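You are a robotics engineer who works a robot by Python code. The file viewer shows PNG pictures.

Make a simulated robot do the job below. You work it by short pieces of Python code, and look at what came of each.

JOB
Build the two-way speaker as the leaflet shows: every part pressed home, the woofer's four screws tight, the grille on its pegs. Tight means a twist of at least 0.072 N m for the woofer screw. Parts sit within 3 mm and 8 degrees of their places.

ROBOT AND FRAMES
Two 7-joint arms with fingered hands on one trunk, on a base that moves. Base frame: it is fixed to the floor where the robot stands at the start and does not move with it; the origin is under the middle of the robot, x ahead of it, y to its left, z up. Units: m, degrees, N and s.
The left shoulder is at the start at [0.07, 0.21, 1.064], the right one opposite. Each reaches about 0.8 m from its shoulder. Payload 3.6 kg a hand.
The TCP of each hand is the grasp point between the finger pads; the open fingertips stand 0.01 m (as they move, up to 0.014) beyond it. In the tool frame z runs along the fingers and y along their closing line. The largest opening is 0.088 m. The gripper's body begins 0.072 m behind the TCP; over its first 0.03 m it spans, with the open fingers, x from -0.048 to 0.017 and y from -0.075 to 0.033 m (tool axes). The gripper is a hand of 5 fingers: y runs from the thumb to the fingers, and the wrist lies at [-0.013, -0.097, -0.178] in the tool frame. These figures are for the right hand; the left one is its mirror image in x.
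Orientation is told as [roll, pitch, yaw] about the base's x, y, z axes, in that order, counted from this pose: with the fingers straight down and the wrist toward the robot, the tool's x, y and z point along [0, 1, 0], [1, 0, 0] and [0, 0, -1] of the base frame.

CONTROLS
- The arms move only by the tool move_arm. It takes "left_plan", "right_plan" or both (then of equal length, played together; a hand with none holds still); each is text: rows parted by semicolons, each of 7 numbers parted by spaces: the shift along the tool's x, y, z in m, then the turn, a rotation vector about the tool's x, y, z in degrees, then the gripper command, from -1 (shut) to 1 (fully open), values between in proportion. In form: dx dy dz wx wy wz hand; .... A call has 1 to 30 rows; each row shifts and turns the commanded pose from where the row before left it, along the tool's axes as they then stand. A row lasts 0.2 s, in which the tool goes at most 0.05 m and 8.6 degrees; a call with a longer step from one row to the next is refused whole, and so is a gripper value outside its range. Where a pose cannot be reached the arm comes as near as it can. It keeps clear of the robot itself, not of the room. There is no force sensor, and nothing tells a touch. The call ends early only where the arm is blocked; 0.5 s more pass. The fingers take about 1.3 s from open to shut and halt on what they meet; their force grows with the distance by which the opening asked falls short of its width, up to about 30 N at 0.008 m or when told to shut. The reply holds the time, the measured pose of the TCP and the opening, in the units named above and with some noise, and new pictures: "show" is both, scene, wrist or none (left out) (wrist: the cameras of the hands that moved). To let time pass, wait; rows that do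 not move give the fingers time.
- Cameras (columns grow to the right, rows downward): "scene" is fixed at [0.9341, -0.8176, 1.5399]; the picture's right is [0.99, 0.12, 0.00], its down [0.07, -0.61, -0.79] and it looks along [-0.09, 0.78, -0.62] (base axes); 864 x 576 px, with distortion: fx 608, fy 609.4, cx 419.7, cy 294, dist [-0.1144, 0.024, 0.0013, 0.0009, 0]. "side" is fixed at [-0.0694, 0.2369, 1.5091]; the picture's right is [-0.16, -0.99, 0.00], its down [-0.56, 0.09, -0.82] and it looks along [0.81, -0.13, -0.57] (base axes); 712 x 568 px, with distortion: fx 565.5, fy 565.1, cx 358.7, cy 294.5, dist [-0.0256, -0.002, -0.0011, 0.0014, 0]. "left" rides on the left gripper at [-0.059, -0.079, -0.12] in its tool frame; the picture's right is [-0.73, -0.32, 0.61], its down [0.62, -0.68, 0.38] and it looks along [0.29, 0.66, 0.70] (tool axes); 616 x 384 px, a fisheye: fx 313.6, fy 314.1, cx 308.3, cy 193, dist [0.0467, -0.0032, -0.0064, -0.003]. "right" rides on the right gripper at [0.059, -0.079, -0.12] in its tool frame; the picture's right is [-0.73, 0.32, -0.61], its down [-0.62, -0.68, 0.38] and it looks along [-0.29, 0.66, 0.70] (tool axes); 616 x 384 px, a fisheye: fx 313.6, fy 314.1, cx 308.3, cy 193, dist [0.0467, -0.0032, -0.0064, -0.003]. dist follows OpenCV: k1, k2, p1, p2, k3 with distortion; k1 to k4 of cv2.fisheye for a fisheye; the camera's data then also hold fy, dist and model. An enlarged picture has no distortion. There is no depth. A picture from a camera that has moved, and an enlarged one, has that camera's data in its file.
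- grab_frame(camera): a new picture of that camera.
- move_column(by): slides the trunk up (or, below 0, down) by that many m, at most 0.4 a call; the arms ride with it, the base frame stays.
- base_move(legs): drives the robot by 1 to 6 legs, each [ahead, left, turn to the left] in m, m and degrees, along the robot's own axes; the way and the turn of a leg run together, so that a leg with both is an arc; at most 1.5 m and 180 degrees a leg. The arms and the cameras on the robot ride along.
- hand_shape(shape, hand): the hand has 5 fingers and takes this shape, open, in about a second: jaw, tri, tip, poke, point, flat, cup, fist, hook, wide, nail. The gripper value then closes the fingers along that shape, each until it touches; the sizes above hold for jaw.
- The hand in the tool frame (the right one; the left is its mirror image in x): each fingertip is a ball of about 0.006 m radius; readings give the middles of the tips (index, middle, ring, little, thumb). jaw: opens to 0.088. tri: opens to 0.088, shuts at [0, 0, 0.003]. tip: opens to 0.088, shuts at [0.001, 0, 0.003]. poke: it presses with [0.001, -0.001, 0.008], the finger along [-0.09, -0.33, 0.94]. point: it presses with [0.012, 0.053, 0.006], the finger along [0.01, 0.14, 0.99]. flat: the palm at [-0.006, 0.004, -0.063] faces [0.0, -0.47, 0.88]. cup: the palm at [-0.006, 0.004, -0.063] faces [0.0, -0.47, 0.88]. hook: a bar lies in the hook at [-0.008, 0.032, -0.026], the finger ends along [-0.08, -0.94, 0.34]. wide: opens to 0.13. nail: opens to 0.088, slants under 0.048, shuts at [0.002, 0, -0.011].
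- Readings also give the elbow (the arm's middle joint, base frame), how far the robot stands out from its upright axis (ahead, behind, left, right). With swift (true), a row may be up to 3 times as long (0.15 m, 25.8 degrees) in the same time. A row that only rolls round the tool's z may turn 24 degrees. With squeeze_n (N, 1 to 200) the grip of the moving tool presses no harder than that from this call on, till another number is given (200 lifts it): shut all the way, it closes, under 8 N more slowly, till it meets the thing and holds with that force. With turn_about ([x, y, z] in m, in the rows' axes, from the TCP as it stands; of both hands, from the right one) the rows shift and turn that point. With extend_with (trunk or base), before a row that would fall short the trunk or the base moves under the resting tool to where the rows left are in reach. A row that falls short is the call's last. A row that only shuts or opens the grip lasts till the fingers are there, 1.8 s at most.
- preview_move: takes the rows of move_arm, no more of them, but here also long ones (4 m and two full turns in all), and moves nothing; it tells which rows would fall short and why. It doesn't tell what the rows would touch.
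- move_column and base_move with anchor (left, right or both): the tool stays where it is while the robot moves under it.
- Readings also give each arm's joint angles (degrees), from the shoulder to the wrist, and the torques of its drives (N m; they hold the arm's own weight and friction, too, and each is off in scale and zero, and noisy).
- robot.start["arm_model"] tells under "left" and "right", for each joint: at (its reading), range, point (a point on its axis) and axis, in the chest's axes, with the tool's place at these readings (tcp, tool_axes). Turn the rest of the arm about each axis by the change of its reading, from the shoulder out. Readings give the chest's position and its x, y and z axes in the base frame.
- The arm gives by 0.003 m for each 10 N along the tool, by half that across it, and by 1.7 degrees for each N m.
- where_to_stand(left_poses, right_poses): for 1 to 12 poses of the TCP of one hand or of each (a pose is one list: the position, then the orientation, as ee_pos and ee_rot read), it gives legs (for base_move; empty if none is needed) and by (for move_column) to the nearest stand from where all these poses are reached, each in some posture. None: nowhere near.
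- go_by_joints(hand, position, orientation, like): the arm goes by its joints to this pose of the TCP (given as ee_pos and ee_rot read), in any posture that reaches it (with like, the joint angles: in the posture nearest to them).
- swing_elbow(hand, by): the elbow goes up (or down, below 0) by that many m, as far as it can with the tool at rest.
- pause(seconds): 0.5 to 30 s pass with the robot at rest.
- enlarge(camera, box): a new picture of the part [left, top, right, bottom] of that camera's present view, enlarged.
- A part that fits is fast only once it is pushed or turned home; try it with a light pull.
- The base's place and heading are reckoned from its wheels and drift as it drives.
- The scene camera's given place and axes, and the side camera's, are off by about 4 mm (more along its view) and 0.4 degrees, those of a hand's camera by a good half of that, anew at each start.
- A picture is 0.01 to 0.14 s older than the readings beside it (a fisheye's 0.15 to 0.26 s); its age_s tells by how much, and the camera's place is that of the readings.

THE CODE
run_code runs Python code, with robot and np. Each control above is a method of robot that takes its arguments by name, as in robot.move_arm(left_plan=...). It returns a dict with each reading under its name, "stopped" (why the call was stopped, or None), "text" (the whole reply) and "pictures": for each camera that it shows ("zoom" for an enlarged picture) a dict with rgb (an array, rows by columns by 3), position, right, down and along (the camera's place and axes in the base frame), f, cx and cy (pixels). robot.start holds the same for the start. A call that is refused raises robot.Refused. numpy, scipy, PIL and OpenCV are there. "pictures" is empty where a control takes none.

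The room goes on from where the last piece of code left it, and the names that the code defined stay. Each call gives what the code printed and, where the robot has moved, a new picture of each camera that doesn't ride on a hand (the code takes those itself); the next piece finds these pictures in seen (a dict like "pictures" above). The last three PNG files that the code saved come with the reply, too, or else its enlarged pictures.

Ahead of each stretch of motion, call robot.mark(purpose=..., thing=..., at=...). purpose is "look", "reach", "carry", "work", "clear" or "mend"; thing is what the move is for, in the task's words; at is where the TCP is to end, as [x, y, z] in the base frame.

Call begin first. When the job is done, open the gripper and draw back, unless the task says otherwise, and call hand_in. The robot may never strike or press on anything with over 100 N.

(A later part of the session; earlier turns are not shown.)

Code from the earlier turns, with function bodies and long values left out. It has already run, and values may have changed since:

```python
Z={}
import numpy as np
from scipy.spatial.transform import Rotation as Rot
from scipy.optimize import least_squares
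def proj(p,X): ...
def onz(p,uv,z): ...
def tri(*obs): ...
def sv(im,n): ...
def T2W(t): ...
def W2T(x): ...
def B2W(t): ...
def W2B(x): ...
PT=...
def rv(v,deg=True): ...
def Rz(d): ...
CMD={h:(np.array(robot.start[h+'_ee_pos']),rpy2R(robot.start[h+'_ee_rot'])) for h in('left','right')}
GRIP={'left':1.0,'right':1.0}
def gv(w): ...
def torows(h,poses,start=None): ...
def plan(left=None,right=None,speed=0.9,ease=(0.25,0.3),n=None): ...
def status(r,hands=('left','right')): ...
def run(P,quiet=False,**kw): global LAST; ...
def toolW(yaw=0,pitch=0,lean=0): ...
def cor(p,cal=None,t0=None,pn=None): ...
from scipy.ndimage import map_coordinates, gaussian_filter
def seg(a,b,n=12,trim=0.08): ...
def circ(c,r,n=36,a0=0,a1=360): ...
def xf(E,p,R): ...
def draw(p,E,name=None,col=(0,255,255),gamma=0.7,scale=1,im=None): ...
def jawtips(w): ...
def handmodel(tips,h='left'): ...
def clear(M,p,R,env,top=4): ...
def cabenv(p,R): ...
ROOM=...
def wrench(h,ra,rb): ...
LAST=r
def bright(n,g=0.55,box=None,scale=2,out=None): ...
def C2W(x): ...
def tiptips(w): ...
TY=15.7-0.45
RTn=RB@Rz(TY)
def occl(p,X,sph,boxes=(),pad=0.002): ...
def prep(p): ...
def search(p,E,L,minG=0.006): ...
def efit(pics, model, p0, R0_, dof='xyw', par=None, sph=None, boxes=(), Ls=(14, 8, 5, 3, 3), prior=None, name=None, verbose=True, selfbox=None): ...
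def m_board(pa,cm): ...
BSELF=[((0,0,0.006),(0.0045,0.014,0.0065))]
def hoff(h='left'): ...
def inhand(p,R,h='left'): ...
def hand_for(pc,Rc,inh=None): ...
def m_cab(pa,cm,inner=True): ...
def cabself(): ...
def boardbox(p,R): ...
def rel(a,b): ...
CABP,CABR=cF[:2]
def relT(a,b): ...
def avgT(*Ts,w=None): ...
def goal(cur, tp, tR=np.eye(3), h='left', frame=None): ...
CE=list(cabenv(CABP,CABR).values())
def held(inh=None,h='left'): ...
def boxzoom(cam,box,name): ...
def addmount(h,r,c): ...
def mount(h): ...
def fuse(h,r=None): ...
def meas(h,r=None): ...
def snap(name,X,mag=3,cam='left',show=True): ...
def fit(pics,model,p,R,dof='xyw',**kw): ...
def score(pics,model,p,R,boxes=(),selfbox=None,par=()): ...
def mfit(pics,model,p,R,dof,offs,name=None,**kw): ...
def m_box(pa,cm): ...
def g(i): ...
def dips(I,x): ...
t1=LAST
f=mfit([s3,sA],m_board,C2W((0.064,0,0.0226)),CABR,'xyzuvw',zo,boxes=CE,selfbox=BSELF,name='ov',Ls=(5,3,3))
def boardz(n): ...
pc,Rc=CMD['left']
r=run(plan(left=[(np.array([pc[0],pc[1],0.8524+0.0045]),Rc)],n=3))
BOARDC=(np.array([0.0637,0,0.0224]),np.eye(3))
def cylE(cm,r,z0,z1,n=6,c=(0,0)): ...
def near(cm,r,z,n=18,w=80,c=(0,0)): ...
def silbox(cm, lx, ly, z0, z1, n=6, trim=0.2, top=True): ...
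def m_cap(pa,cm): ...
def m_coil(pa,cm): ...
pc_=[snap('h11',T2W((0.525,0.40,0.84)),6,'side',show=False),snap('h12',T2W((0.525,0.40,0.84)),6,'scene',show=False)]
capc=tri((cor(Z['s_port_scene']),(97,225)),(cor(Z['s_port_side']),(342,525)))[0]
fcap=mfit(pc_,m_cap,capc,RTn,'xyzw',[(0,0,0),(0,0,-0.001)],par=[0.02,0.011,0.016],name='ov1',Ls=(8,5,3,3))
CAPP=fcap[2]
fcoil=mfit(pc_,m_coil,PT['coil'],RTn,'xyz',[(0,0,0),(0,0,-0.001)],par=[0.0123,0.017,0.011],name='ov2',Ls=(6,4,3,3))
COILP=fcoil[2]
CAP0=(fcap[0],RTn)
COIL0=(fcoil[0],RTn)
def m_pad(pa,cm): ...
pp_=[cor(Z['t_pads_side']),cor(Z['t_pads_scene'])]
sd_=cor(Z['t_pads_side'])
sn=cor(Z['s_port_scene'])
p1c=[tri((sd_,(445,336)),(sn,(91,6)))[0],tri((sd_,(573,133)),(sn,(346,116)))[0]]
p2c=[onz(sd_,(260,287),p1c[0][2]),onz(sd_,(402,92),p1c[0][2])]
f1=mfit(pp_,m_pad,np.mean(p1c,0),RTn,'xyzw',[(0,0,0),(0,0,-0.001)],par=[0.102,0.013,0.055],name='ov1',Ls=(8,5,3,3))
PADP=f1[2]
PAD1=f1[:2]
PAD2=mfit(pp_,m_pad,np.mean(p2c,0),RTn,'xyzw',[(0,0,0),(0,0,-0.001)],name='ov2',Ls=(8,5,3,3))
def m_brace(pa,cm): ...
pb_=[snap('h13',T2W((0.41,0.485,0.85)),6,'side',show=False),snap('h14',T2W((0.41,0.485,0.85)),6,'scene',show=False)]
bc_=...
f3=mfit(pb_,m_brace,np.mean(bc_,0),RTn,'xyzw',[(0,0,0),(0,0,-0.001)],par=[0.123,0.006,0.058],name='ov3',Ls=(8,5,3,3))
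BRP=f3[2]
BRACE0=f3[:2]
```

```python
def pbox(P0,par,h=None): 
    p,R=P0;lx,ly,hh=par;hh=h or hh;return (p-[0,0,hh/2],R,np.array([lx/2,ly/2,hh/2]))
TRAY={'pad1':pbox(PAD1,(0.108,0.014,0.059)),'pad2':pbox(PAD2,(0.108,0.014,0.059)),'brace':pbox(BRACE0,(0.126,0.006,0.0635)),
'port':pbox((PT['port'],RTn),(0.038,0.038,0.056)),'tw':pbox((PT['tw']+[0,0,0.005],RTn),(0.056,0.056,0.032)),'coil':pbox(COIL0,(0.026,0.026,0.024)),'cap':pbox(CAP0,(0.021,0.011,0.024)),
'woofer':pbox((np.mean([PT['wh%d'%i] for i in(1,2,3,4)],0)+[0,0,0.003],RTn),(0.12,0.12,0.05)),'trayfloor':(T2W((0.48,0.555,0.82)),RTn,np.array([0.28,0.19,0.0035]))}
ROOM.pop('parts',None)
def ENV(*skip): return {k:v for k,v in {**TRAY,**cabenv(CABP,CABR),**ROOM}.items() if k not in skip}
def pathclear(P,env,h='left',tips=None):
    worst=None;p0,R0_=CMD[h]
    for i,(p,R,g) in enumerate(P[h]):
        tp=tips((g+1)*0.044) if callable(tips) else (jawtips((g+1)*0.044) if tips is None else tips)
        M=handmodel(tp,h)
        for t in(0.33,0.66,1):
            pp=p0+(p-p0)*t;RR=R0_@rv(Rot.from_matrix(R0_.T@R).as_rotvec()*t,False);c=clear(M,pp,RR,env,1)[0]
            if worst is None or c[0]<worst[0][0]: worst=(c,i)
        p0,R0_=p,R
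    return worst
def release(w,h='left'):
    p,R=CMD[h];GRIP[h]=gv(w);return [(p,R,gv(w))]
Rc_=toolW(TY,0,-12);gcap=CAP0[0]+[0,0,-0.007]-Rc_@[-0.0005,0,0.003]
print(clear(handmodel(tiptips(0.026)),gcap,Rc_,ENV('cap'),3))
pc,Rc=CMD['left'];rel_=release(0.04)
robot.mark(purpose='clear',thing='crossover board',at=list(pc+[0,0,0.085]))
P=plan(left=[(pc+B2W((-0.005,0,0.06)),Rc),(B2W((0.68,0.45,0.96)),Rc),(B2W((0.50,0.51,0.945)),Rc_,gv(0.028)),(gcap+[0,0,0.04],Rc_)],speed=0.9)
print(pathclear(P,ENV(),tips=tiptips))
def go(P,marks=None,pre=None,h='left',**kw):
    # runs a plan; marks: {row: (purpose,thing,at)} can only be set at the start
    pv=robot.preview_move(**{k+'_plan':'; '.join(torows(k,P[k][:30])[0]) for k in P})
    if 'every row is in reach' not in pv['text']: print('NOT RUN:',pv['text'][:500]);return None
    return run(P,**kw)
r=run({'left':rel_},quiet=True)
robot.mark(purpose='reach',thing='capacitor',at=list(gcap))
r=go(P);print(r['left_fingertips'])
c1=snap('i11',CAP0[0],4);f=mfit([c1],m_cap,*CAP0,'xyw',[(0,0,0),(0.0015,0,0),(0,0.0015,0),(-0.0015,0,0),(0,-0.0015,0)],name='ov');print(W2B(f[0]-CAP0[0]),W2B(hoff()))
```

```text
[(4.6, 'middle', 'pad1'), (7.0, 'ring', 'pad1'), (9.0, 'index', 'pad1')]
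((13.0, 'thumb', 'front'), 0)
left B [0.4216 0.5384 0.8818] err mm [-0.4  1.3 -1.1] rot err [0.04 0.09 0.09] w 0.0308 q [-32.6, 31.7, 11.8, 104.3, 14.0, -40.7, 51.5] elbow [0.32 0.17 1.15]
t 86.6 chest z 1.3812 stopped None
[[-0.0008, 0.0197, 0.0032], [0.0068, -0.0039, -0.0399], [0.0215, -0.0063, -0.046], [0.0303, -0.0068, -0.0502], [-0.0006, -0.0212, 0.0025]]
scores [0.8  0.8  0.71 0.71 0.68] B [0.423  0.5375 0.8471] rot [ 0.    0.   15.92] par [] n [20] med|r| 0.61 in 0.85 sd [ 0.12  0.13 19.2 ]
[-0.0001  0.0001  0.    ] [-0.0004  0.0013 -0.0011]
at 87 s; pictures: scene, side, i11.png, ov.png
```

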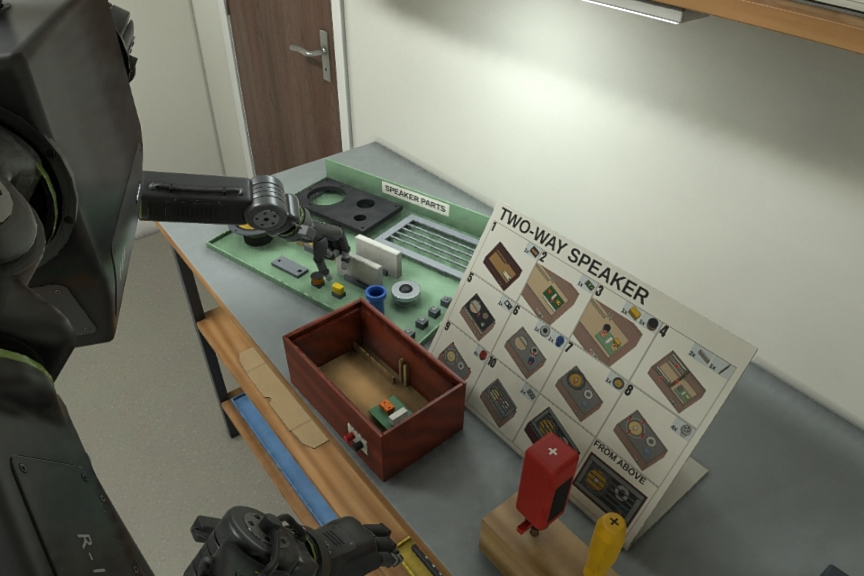

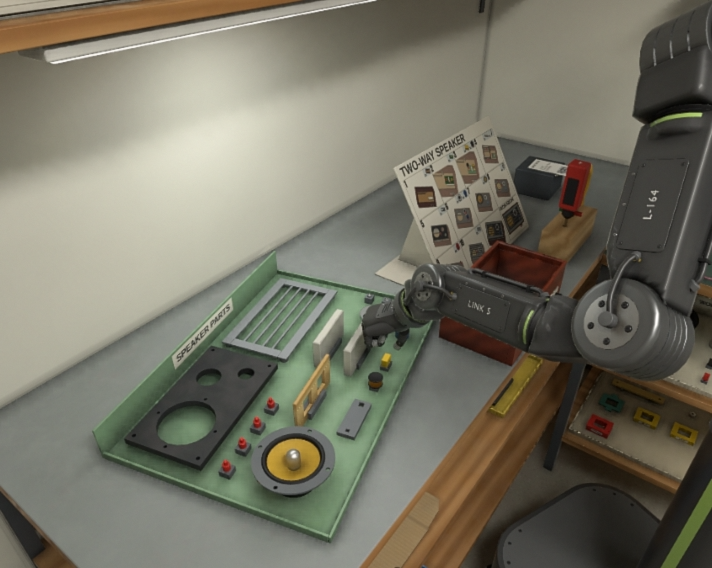

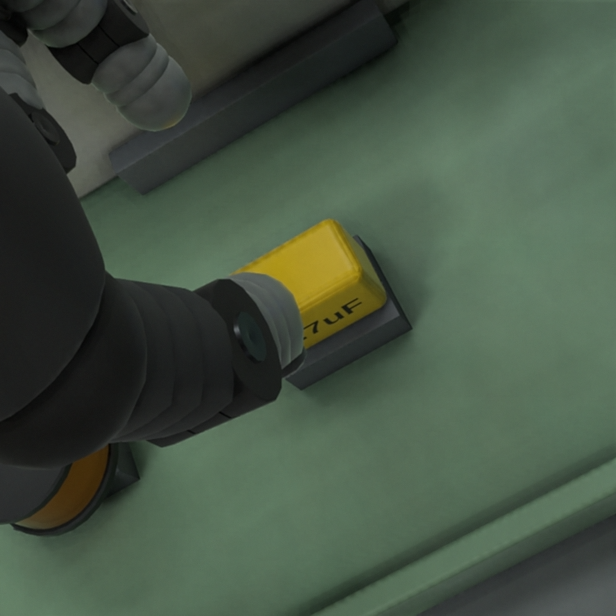

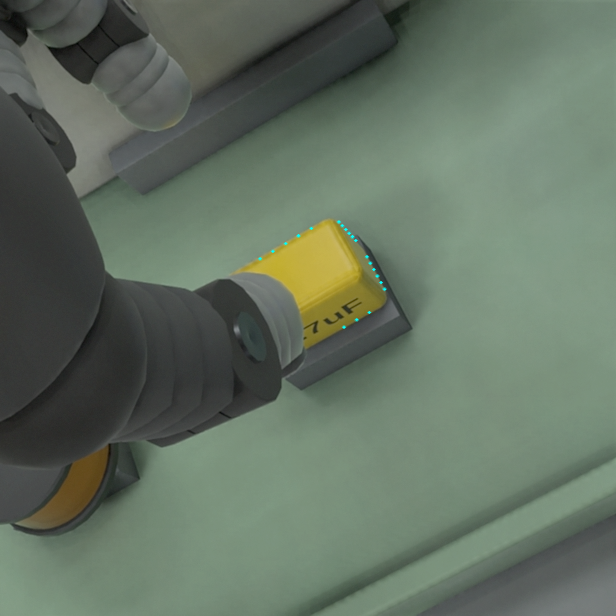

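```python
ph,Rh=meas('left')
c2=snap('i12',ph+Rh@[0,0.01,-0.02],6,'side',show=False);c3=snap('i13',ph+Rh@[0,0.01,-0.02],6,'scene',show=False)
M=handmodel(LAST['left_fingertips']);X=np.vstack([M[k][:,:3] for k in('index','middle','ring','little','thumb')])@Rh.T+ph
sv(np.hstack([draw(c2,X,gamma=0.5),draw(c3,X,gamma=0.5)[:571]]),'ov.png')
```

```text
at 87 s; pictures: ov.png
```

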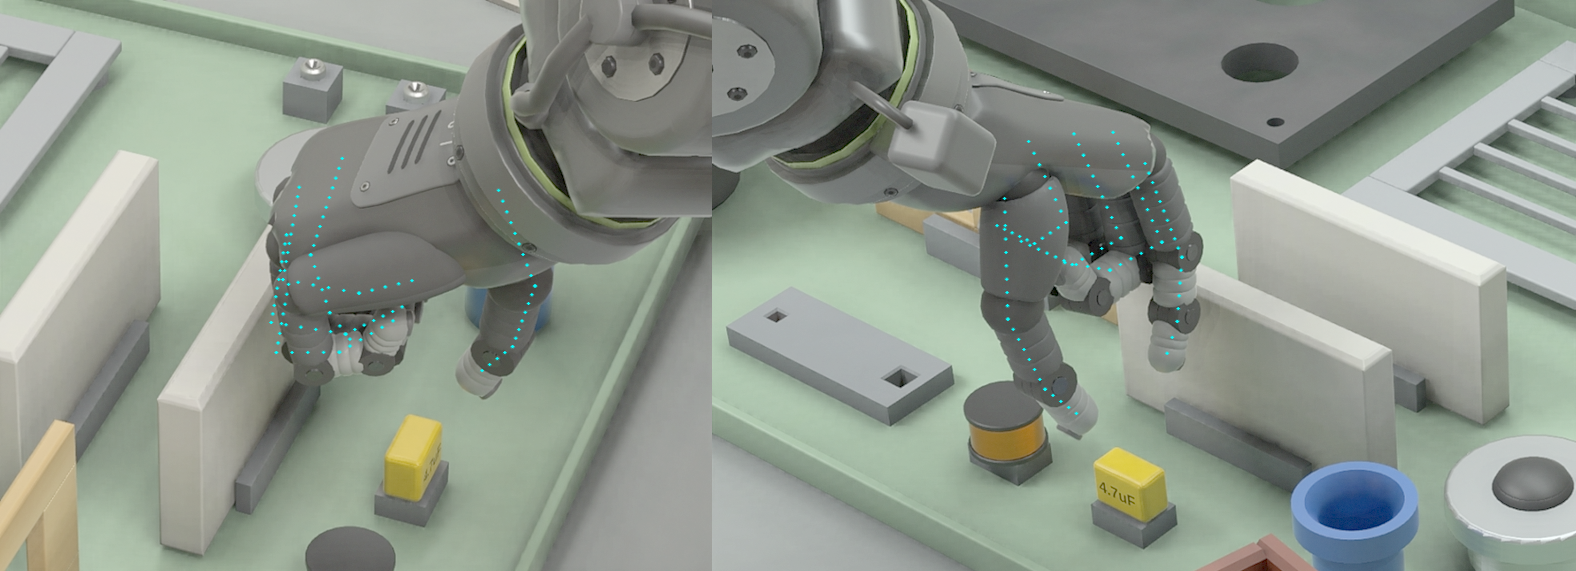

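```python
def pick(p,R,thing,squeeze=30,speed=0.35,w=None,h='left'):
    P=plan(**{h:[(p,R,None if w is None else gv(w))]},speed=speed);P[h].append((p,R,-1))
    r=run(P,squeeze_n=squeeze);print(r[h+'_fingertips']);return r
r=pick(gcap+(f[0]-CAP0[0])-hoff()*0.8,Rc_,'capacitor',25)
c1=snap('j11',CAP0[0],4);c2=snap('j12',CAP0[0],6,'side',show=False);c3=snap('j13',CAP0[0],6,'scene',show=False)
fF=fit([c2,c3],m_cap,*CAP0,'xyzuvw',Ls=(5,3,3),name='ov');fH=fit([c1],m_cap,*CAP0,'xyw',Ls=(10,6,3,3));print(inhand(*fF)[0],inhand(*fH)[0])
```

```text
left B [0.423  0.5378 0.8433] err mm [ 0.8  1.6 -0.5] rot err [0.04 0.09 0.1 ] w 0.0082 q [-29.1, 29.2, 9.0, 95.9, 12.0, -34.8, 50.1] elbow [0.33 0.17 1.14]
t 89.6 chest z 1.3812 stopped None
[[-0.0011, 0.007, 0.0039], [0.0071, -0.0032, -0.0457], [0.0213, -0.006, -0.0512], [0.0303, -0.0071, -0.0554], [-0.0002, -0.0107, 0.0014]]
B [0.4234 0.5367 0.8477] rot [ 0.16 -0.16 11.13] par [] n [18, 23] med|r| 0.21 in 0.95 sd [ 0.16  0.19  0.1  16.58 17.94 21.03]
B [0.4232 0.5379 0.8471] rot [ 0.    0.   14.64] par [] n [20] med|r| 0.25 in 1.00 sd [ 0.06  0.08 15.13]
[-0.001  -0.0011 -0.0043] [-0.0011  0.0001 -0.0036]
at 90 s; pictures: scene, side, j11.png, ov.png
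```

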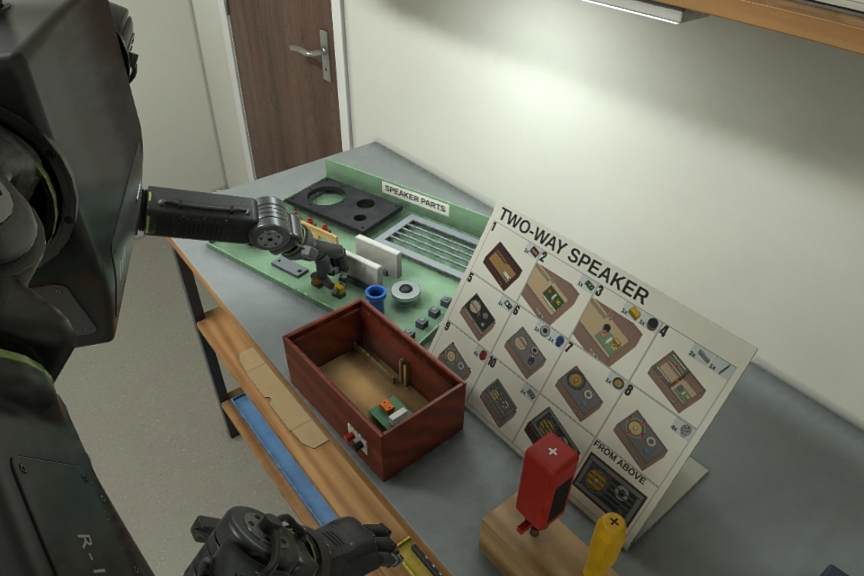

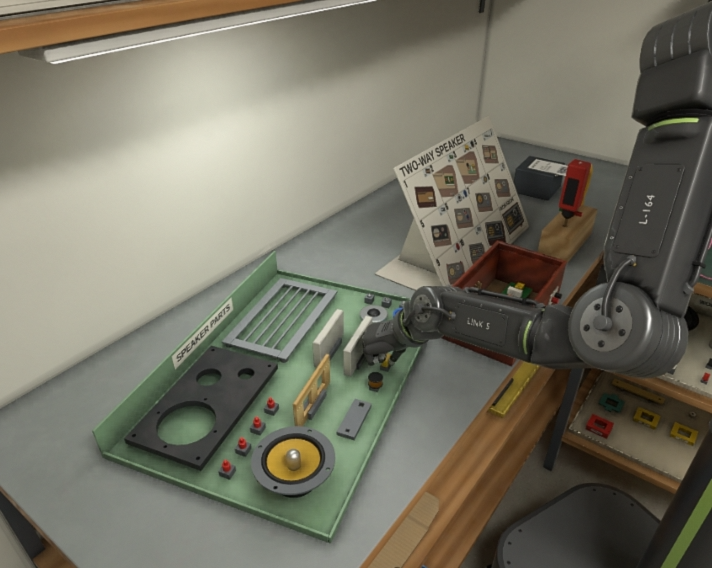

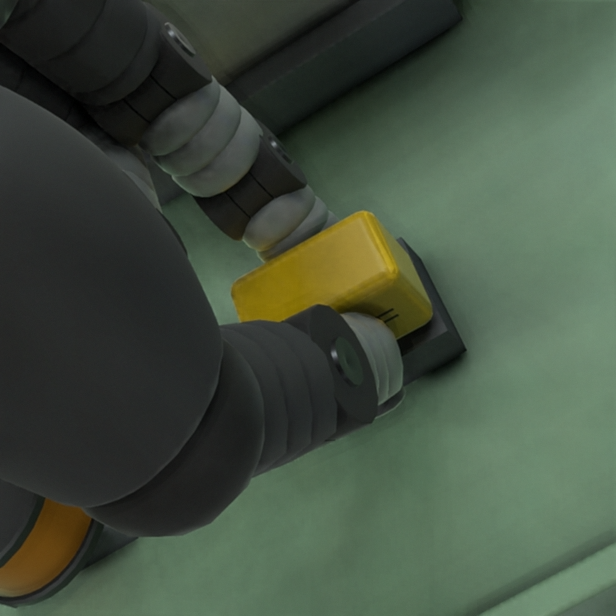

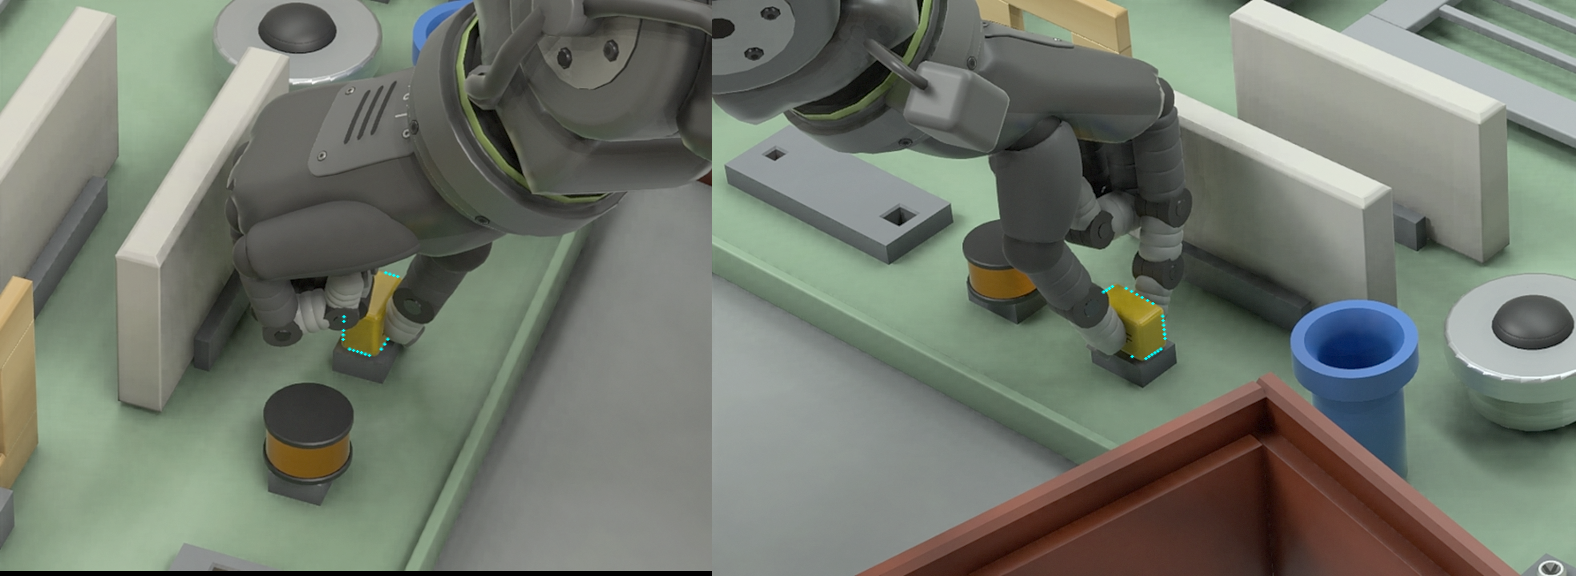

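```python
INH=inhand(CAP0[0]+[0,0,0.0003],RTn);pc,Rc=CMD['left'];hov=hand_for(C2W((0.089,0,0.125)),CABR);hov=(hov[0]-hoff(),hov[1])
P=plan(left=[(pc+[0,0,0.025],Rc),(pc+B2W((0.03,-0.02,0.08)),Rc),(B2W((0.58,0.46,0.965)),Rz(-8)@Rc),(hov[0]+B2W((-0.04,0,0.018)),hov[1]),hov],speed=0.9)
print(pathclear(P,ENV('cap'),tips=LAST['left_fingertips']))
robot.mark(purpose='carry',thing='capacitor',at=list(hand_for(C2W((0.091,0,0.0464)),CABR)[0]))
r=go(P);print(r['left_fingertips'])
X=held()[0];c1=snap('k11',X,3.2);c2=snap('k12',X-[0,0,0.04],6,'side',show=False);c3=snap('k13',X,6,'scene',show=False)
O5=[(0,0,0),(0.0015,0,0),(0,0.0015,0),(-0.0015,0,0),(0,-0.0015,0),(0,0,0.0015)]
fF=mfit([c2,c3],m_cap,*held(),'xyzuvw',O5,Ls=(7,5,3,3),name='ov');print(rel(fF,(CABP,CABR)))
fH=mfit([c1],m_cap,*held(),'xyuvw',O5,Ls=(10,6,3,3),name='ov2');print(rel(fH,(CABP,CABR)))
```

```text
((5.6, 'middle', 'pad1'), 0)
left B [0.7764 0.4392 0.9412] err mm [ 1.3  2.5 -0.6] rot err [-0.1   0.09  0.27] w 0.008 q [-15.4, -1.3, -27.4, 115.7, -30.4, -70.4, 55.4] elbow [0.51 0.15 1.08]
t 93.5 chest z 1.3806 stopped None
[[-0.0011, 0.007, 0.0039], [0.0076, -0.0025, -0.0488], [0.021, -0.0049, -0.0553], [0.0311, -0.0054, -0.0587], [-0.0002, -0.0107, 0.0014]]
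scores [0.87 0.81 0.81 0.81 0.8  0.8 ] B [0.7772 0.4387 0.9454] rot [ 0.8   0.79 -3.1 ] par [] n [28, 25] med|r| 0.40 in 0.89 sd [ 0.15  0.16  0.1  15.16 14.97 13.57]
(array([0.0904, 0.0007, 0.1251]), array([ 0.8 ,  0.79, -4.92]))
scores [0.91 0.86 0.85 0.83 0.83 0.67] B [0.7759 0.439  0.9452] rot [ 1.88 -2.34 -2.99] par [] n [22] med|r| 0.22 in 0.91 sd [ 0.12  0.13 16.54 16.86 14.77]
(array([0.089 , 0.001 , 0.1249]), array([ 1.88, -2.34, -4.81]))
at 94 s; pictures: scene, side, k11.png, ov.png, ov2.png
```

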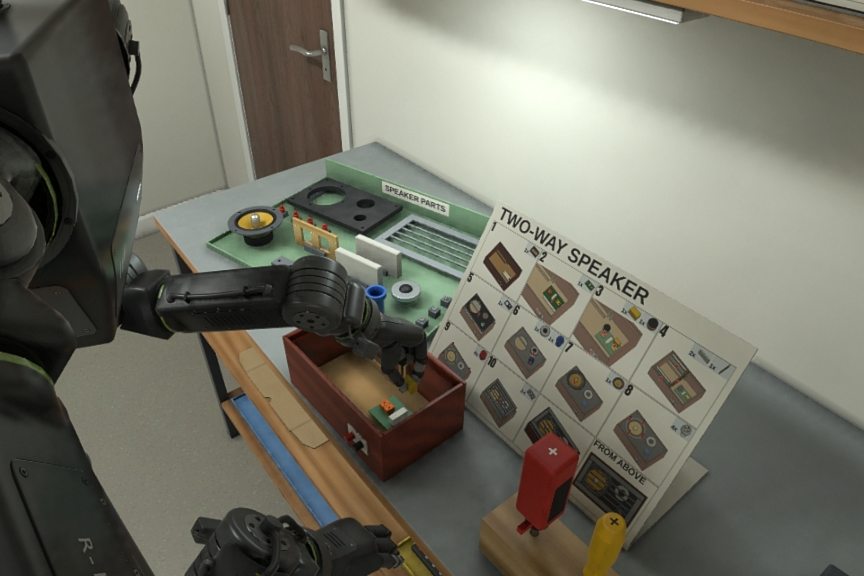

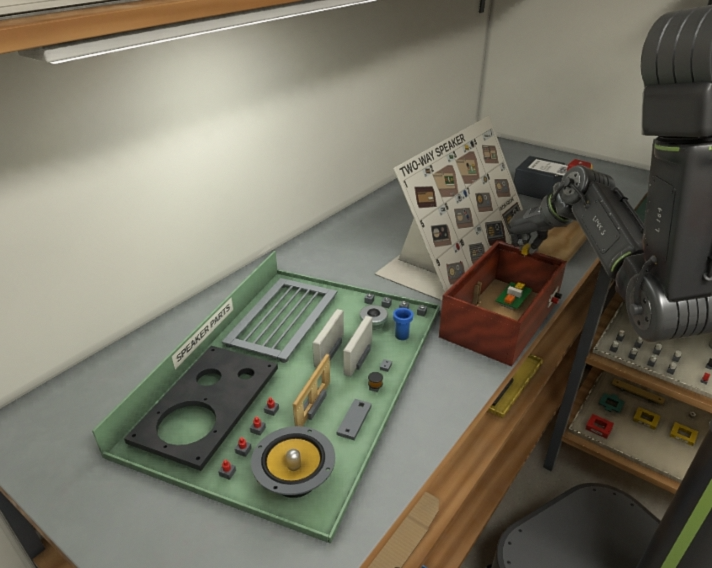

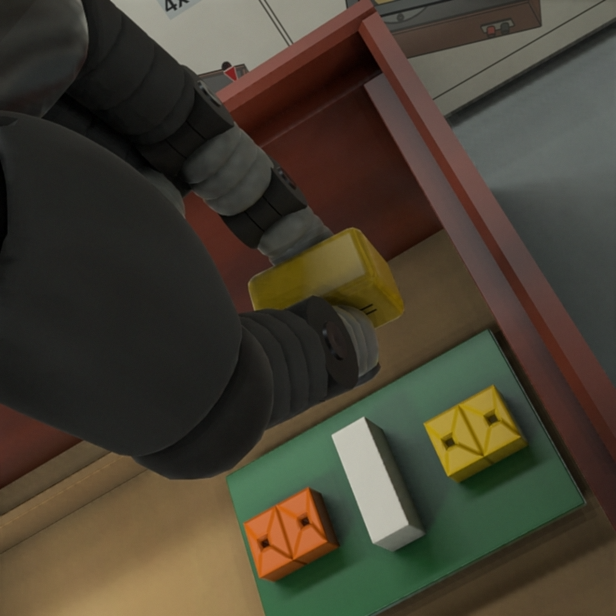

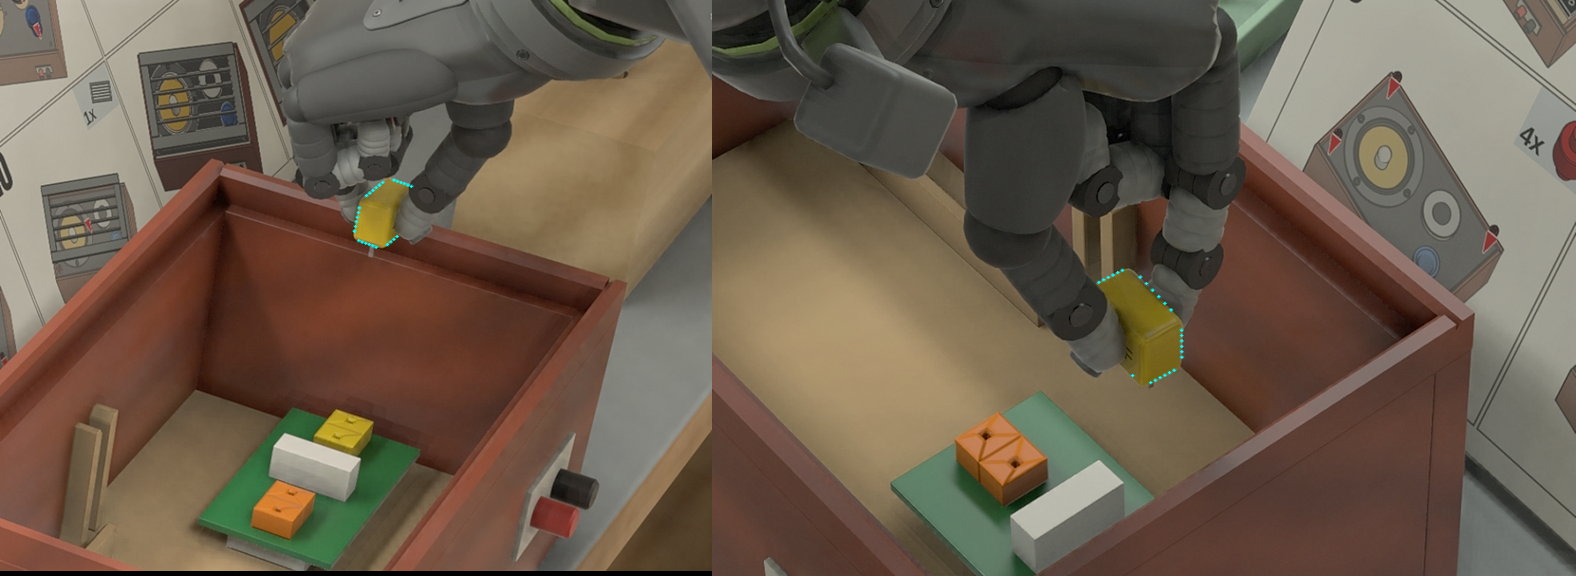

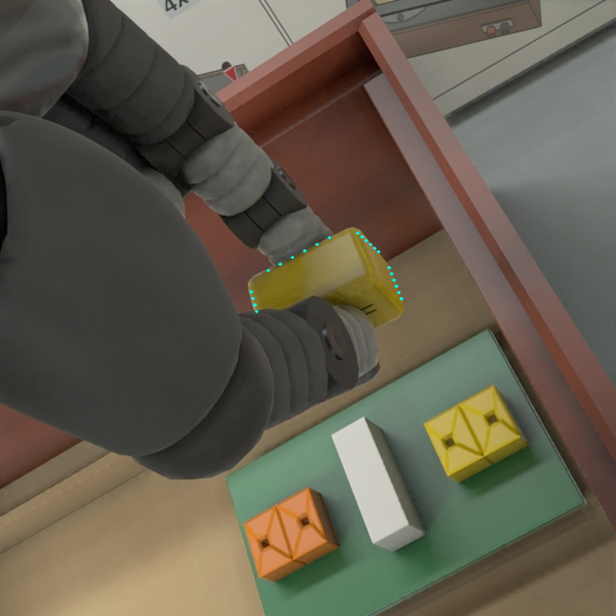

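```python
cur=relT(fF,(CABP,CABR));cur=(cur[0],rv([1,0,0])@Rz(-4.9))
g2=goal(cur,(0.0907,0,0.058));P=plan(left=[goal(cur,(0.0903,0,0.10)),g2],speed=0.4);print(pathclear(P,ENV('cap'),tips=LAST['left_fingertips']))
r=go(P)
X=C2W((0.0907,0,0.04));c1=snap('l11',X,4);c2=snap('l12',X,6,'side',show=False)
def BW(): return C2W(BOARDC[0]),CABR
CE=list(cabenv(CABP,CABR).values());p0=(C2W((0.0907,0,0.058)),CABR)
capbox=lambda p,R:[(p-R@[0,0,0.008],R,np.array([0.011,0.006,0.009]))]
fS=mfit([c2],m_cap,*p0,'xy',O5,Ls=(7,5,3,3),boxes=CE,name='ov');bS=fit([c2],m_board,*BW(),'xy',boxes=CE+capbox(*fS),selfbox=BSELF,Ls=(4,3,3));print('side',rel(fS,bS))
bH=mfit([c1],m_board,*BW(),'xyzw',O5,boxes=CE+capbox(*p0),selfbox=BSELF);fH=mfit([c1],m_cap,*held(inhand(*fH) if 0 else INH),'xyw',O5,Ls=(10,6,3,3),boxes=CE);print('hand',rel(fH,bH))
draw(c1,np.vstack([xf(m_board([],0),*bH),xf(m_cap([],(c1['position']-fH[0])@fH[1]),*fH)]),'ov2')
```

```text
((16.4, 'thumb', 'right'), 4)
left B [0.7748 0.4387 0.874 ] err mm [-0.6  2.8 -0.6] rot err [-0.04  0.19  0.02] w 0.0084 q [-12.3, 2.7, -31.0, 102.1, -32.8, -64.7, 71.4] elbow [0.5  0.17 1.08]
t 95.0 chest z 1.3801 stopped None
scores [0.64 0.63 0.6  0.6  0.6  0.6 ] B [0.7784 0.4387 0.8783] rot [0.   0.   1.81] par [] n [23] med|r| 0.54 in 0.78 sd [0.3  0.22]
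B [0.7497 0.4374 0.8427] rot [0.   0.   1.81] par [] n [116] med|r| 0.28 in 0.93 sd [0.1  0.09]
side (array([0.0288, 0.0004, 0.0356]), array([0., 0., 0.]))
scores [0.61 0.61 0.55 0.55 0.39 0.39] B [0.7509 0.4376 0.8405] rot [0.   0.   1.54] par [] n [19] med|r| 0.23 in 0.95 sd [0.1  0.28 0.8  2.74]
scores [0.81 0.81 0.81 0.47 0.44 0.4 ] B [0.7752 0.4389 0.8781] rot [-1.02  0.19  2.92] par [] n [21] med|r| 0.31 in 0.81 sd [ 0.07  0.09 15.56]
hand (array([0.0243, 0.0006, 0.0376]), array([-1.02,  0.19,  1.37]))
at 95 s; pictures: scene, side, l11.png, ov.png, ov2.png
```

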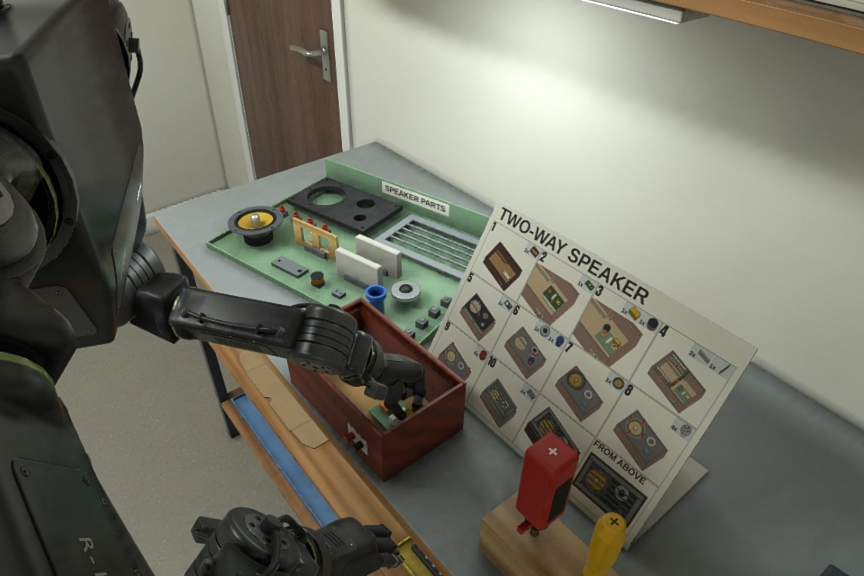

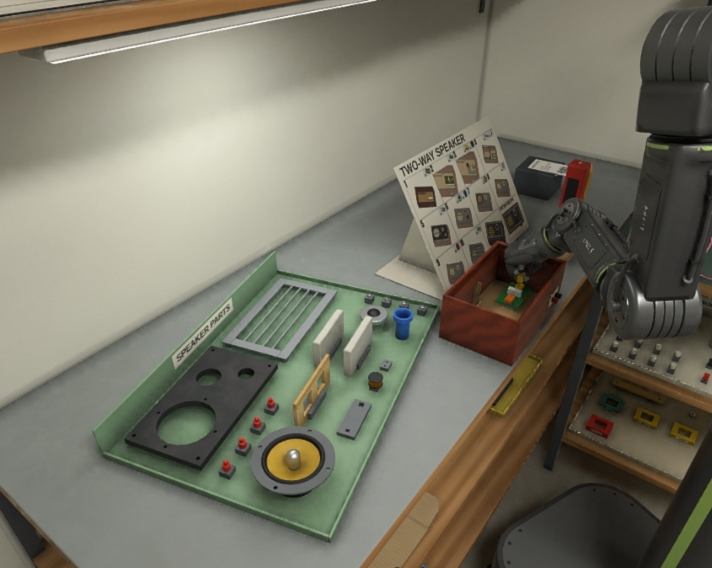

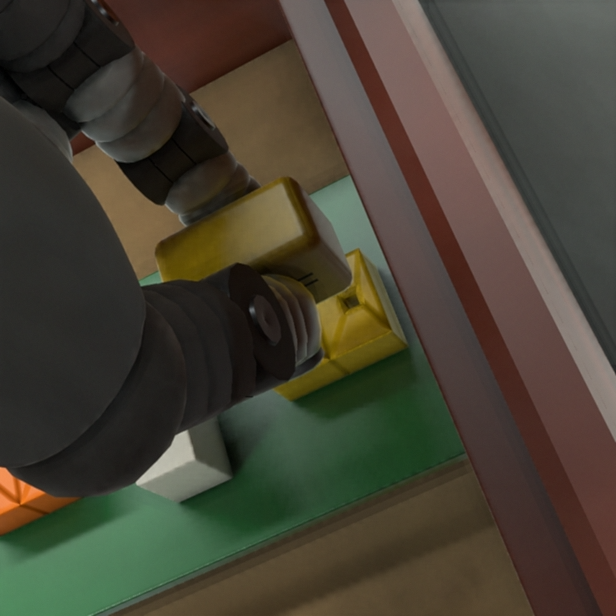

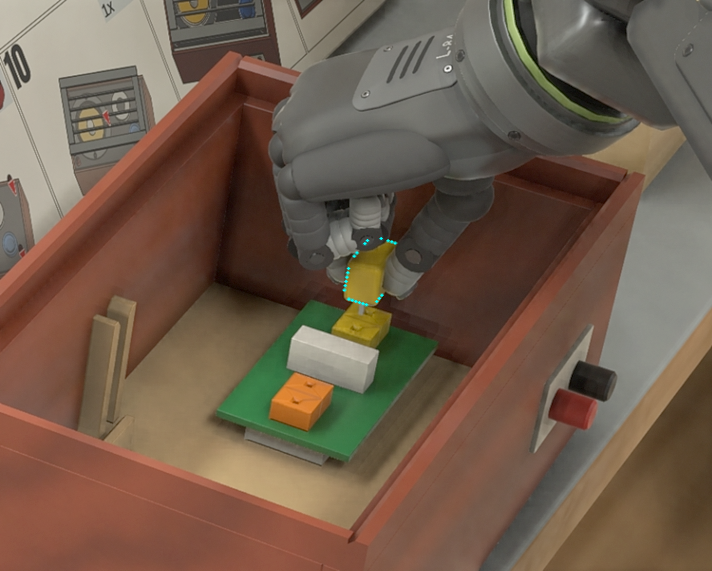

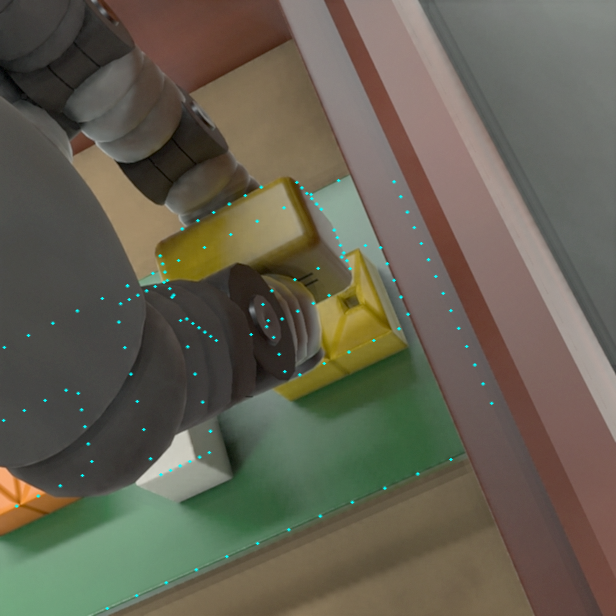

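```python
_efit=efit
def fitab(c,model,p,R,rot='',rng=0.004,step=0.001,boxes=(),selfbox=None,name=None):
    # search and refine across the line of sight
    d=p-c['position'];d/=np.linalg.norm(d);a=np.cross(d,[0,0,1.]);a/=np.linalg.norm(a);b=np.cross(a,d)
    cm=(c['position']-p)@R;E0=model([],cm);E=xf(E0,p,R)
    vis=~occl(c,E[:,:3],c.get('sph'),list(boxes)+[(p+R@np.array(u),R,np.array(v)) for u,v in(selfbox or [])],pad=0.003);E=E[vis];E0=E0[vis]
    g=prep(c);uv=proj(c,E[:,:3]);t=proj(c,E[:,:3]+E[:,3:6]*2e-4)-uv;t/=np.linalg.norm(t,axis=1)[:,None];n=np.stack([-t[:,1],t[:,0]],1)
    Ja=(proj(c,E[:,:3]+a*1e-3)-uv)*1e3;Jb=(proj(c,E[:,:3]+b*1e-3)-uv)*1e3;px=1/np.linalg.norm(Ja,axis=1).mean()
    gs=gaussian_filter(g,(0.8,0.8,0));st=max(px*1.0,rng/30);A=np.arange(-rng,rng+1e-9,st);AA,BB=np.meshgrid(A,A)
    q=uv[None]+AA.reshape(-1,1,1)*Ja[None]+BB.reshape(-1,1,1)*Jb[None]
    def smp(q): return np.stack([map_coordinates(gs[...,k],[q[...,1],q[...,0]],order=1,mode='nearest') for k in range(3)],-1)
    S=np.sqrt(np.minimum(np.linalg.norm(smp(q+n*1.5)-smp(q-n*1.5),axis=-1),0.12)).mean(1);i=S.argmax();x=np.r_[AA.flat[i],BB.flat[i],np.zeros(len(rot))]
    ri=['uvw'.index(k) for k in rot]
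    def un(x):
        w=np.zeros(3);w[ri]=x[2:];return p+a*x[0]+b*x[1],rv(w,False)@R
    for L in(4,3,3):
        tg,nn,ok=search(c,xf(E0,*un(x)),L)
        s=least_squares(lambda x:np.r_[((proj(c,xf(E0,*un(x))[ok,:3])-tg[ok])*nn[ok]).sum(1),x/0.05],x,x_scale=0.001,loss='cauchy',f_scale=0.8);x=s.x
    inl=(np.abs(s.fun[:-len(x)])<1.2).sum()/len(E0)
    return un(x),d,inl,xf(E0,*un(x))
def relfit(pics,mA,pA,mB,pB,boxA=None,boxes=(),selfA=None,selfB=None,name='ov',rng=0.004,prior=0.003):
    # offset of part A from its assumed pose pA, relative to reference B assumed at pB
    H=np.eye(3)/prior**2;rhs=np.zeros(3);ims=[]
    for c in pics:
        fa,d,ia,Ea=fitab(c,mA,*pA,rng=rng,boxes=boxes,selfbox=selfA);fb,d2,ib,Eb=fitab(c,mB,*pB,rng=rng,boxes=list(boxes)+(boxA(*fa) if boxA else []),selfbox=selfB)
        e=(fa[0]-pA[0])-(fb[0]-pB[0]);M=np.eye(3)-np.outer(d,d);w=1/(0.0002 if c['cam'] in('left','right') else 0.0003)**2
        H+=w*M;rhs+=w*M@e;print(c['cam'],'A',np.round(W2B(fa[0]-pA[0])*1000,1),'B',np.round(W2B(fb[0]-pB[0])*1000,1),'inl %.2f %.2f'%(ia,ib))
        ims.append(draw(c,Eb,col=(255,0,255),im=draw(c,Ea)))
    e=np.linalg.solve(H,rhs);Hh=max(i.shape[0] for i in ims)
    if name: sv(np.hstack([np.pad(i,((0,Hh-i.shape[0]),(0,0),(0,0))) for i in ims]),name+'.png')
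    print('offset in cabinet axes mm',np.round(e@CABR*1000,2));return e
e=relfit([c1,c2],m_cap,p0,m_board,BW(),capbox,CE,selfB=BSELF)
```

```text
left A [-2.2 -0.4  0.5] B [-2.2 -1.2  0.4] inl 0.76 0.57
side A [0.1 0.5 0.4] B [-0.4  0.4 -0.4] inl 0.71 0.93
offset in cabinet axes mm [0.31 0.22 1.06]
at 95 s; pictures: ov.png
```

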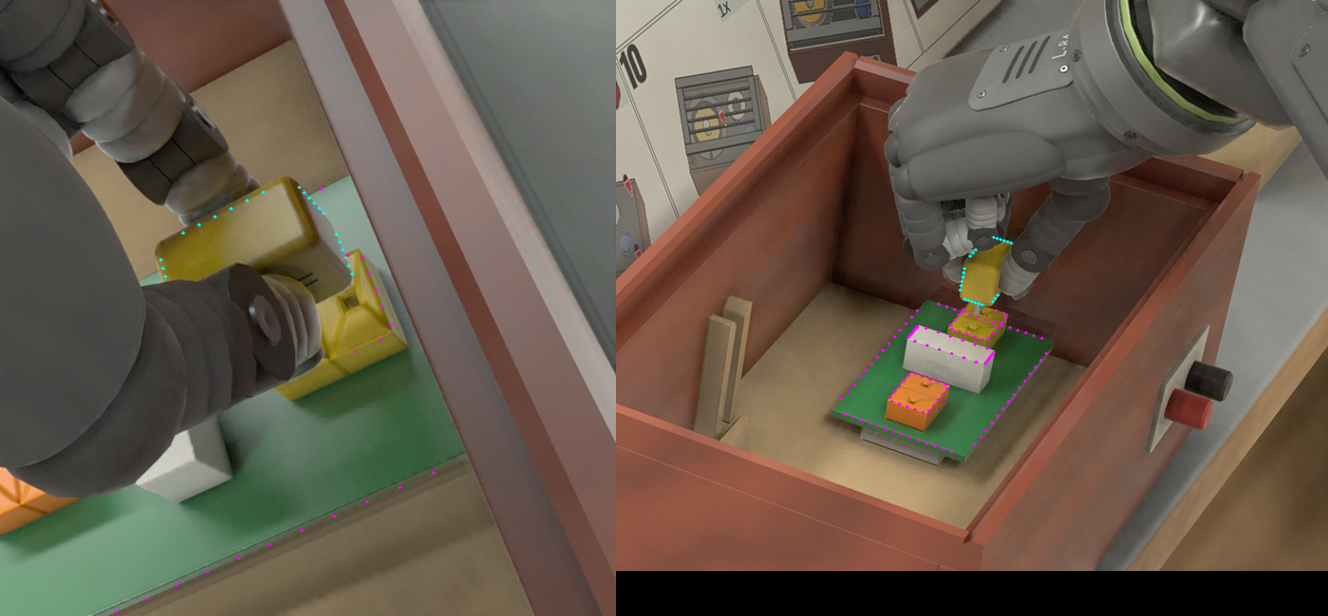

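```python
pc,Rc=CMD['left'];t1=LAST
tgt=pc+CABR@[-0.0003,0,-0.0126-0.008]
robot.mark(purpose='work',thing='capacitor',at=list(pc-[0,0,0.0126]))
r=run(plan(left=[(tgt,Rc)],n=8,ease=(0.2,0.4)),squeeze_n=30);print(wrench('left',t1,r),r['left_fingertips'])
X=C2W((0.0907,0,0.04));c1=snap('m11',X,4,show=False);c2=snap('m12',X,6,'side',show=False)
p0=(C2W((0.0907,0,0.0464)),CABR);e=relfit([c1,c2],m_cap,p0,m_board,BW(),capbox,CE,selfB=BSELF,rng=0.006)
bright('m12',0.6,box=(270,240,450,400),scale=4)
```

```text
left B [0.7752 0.4377 0.8617] err mm [0.1 1.8 7.6] rot err [ 0.27 -0.27 -0.1 ] w 0.0112 q [-8.5, 8.0, -36.8, 99.3, -30.6, -65.5, 79.2] elbow [0.48 0.19 1.07]
t 96.8 chest z 1.3798 stopped None
(array([ -0.3649,   3.2417, -20.6664]), array([-0.0031, -0.2839, -0.1053])) [[0.0001, 0.0144, 0.0044], [0.0076, -0.0025, -0.0488], [0.021, -0.0049, -0.0553], [0.0311, -0.0054, -0.0587], [-0.0048, -0.0021, -0.0037]]
left A [-1.5  3.8  2.7] B [ 0.4 -1.3 -0.8] inl 0.75 0.56
side A [-0.   5.   2.5] B [-0.4  0.4 -0.4] inl 0.71 0.97
offset in cabinet axes mm [-1.5   4.36  4.32]
at 97 s; pictures: scene, side, ov.png, m12_b.png
```

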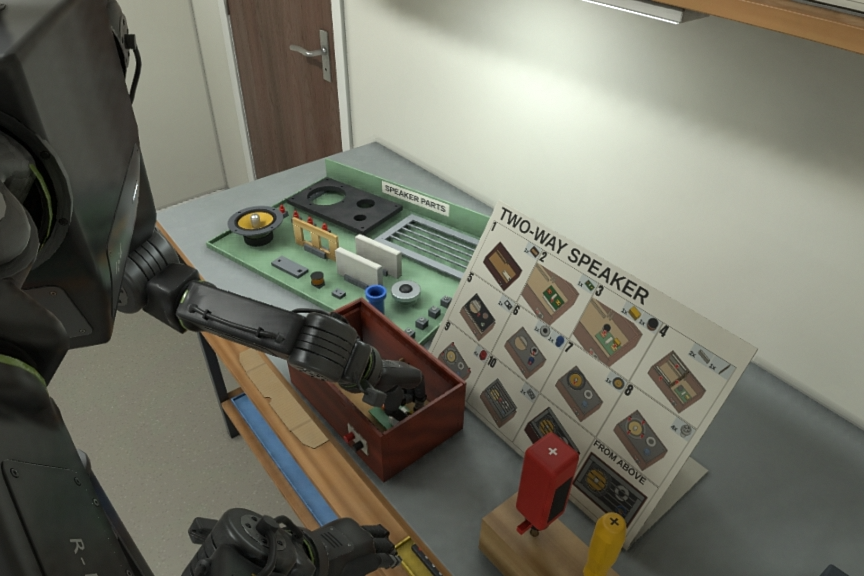

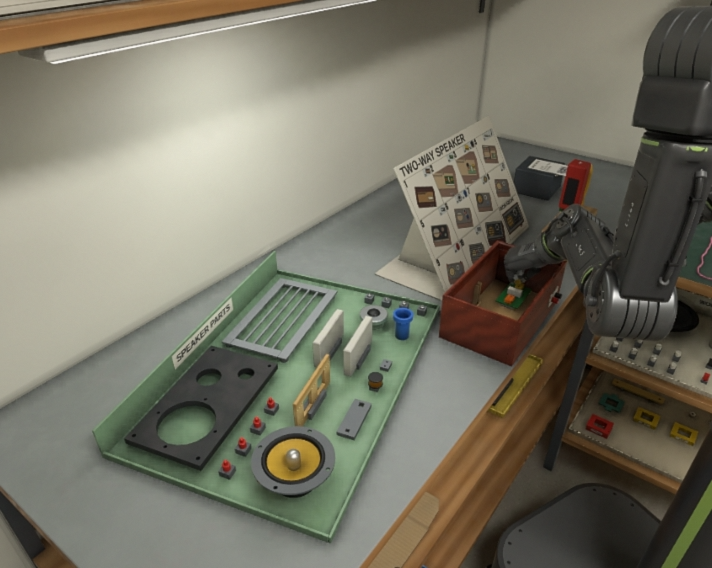

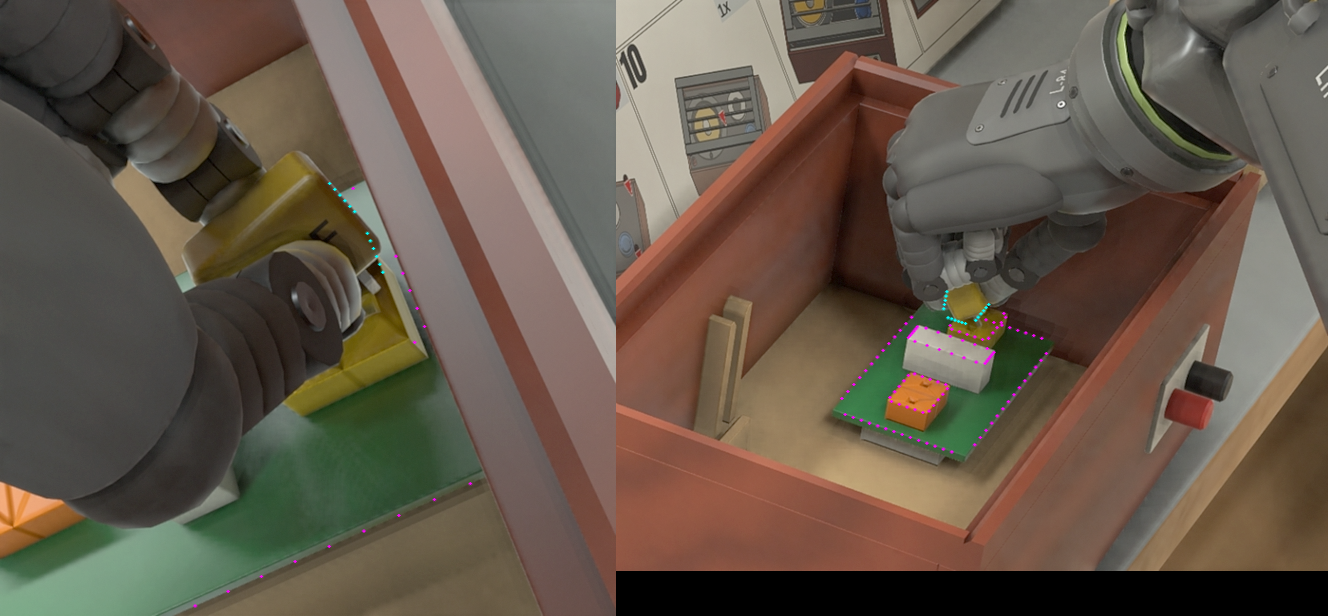

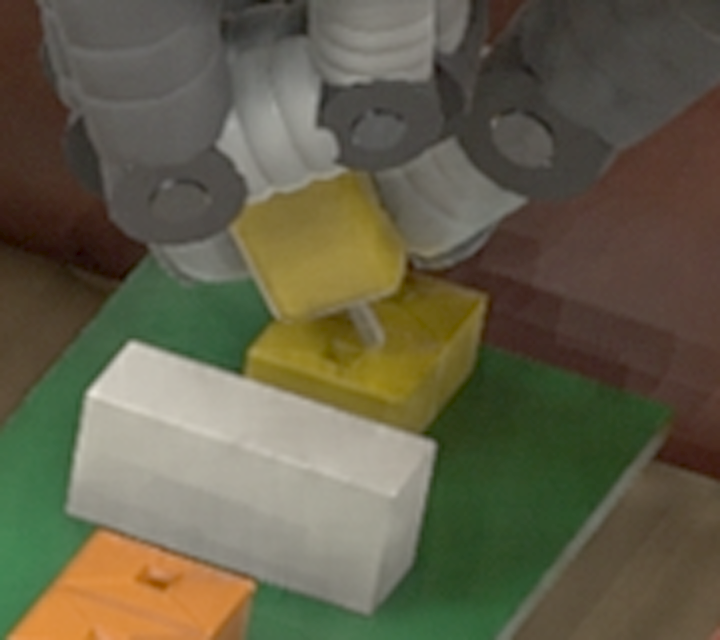

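```python
Xs=C2W([0.0907,0,0.038])
s1=snap('a1',Xs,6,'left',show=False);s2=snap('a2',Xs,6,'side',show=False)
bright('a1',0.6,scale=1);bright('a2',0.6,scale=1)
status(LAST,['left']);print(LAST['left_fingertips'], CMD['left'][0], W2B(CMD['left'][0]), W2B(Xs))
print(Z['a1']['rgb'].shape)
```

```text
left B [0.7752 0.4377 0.8617] err mm [0.1 1.8 7.6] rot err [ 0.27 -0.27 -0.1 ] w 0.0112 q [-8.5, 8.0, -36.8, 99.3, -30.6, -65.5, 79.2] elbow [0.48 0.19 1.07]
t 96.8 chest z 1.3798 stopped None
[[0.0001, 0.0144, 0.0044], [0.0076, -0.0025, -0.0488], [0.021, -0.0049, -0.0553], [0.0311, -0.0054, -0.0587], [-0.0048, -0.0021, -0.0037]] [ 0.8533 -0.2503  0.854 ] [0.7751 0.4358 0.854 ] [0.7776 0.438  0.8583]
(616, 616, 3)
at 97 s; pictures: a1_b.png, a2_b.png
```

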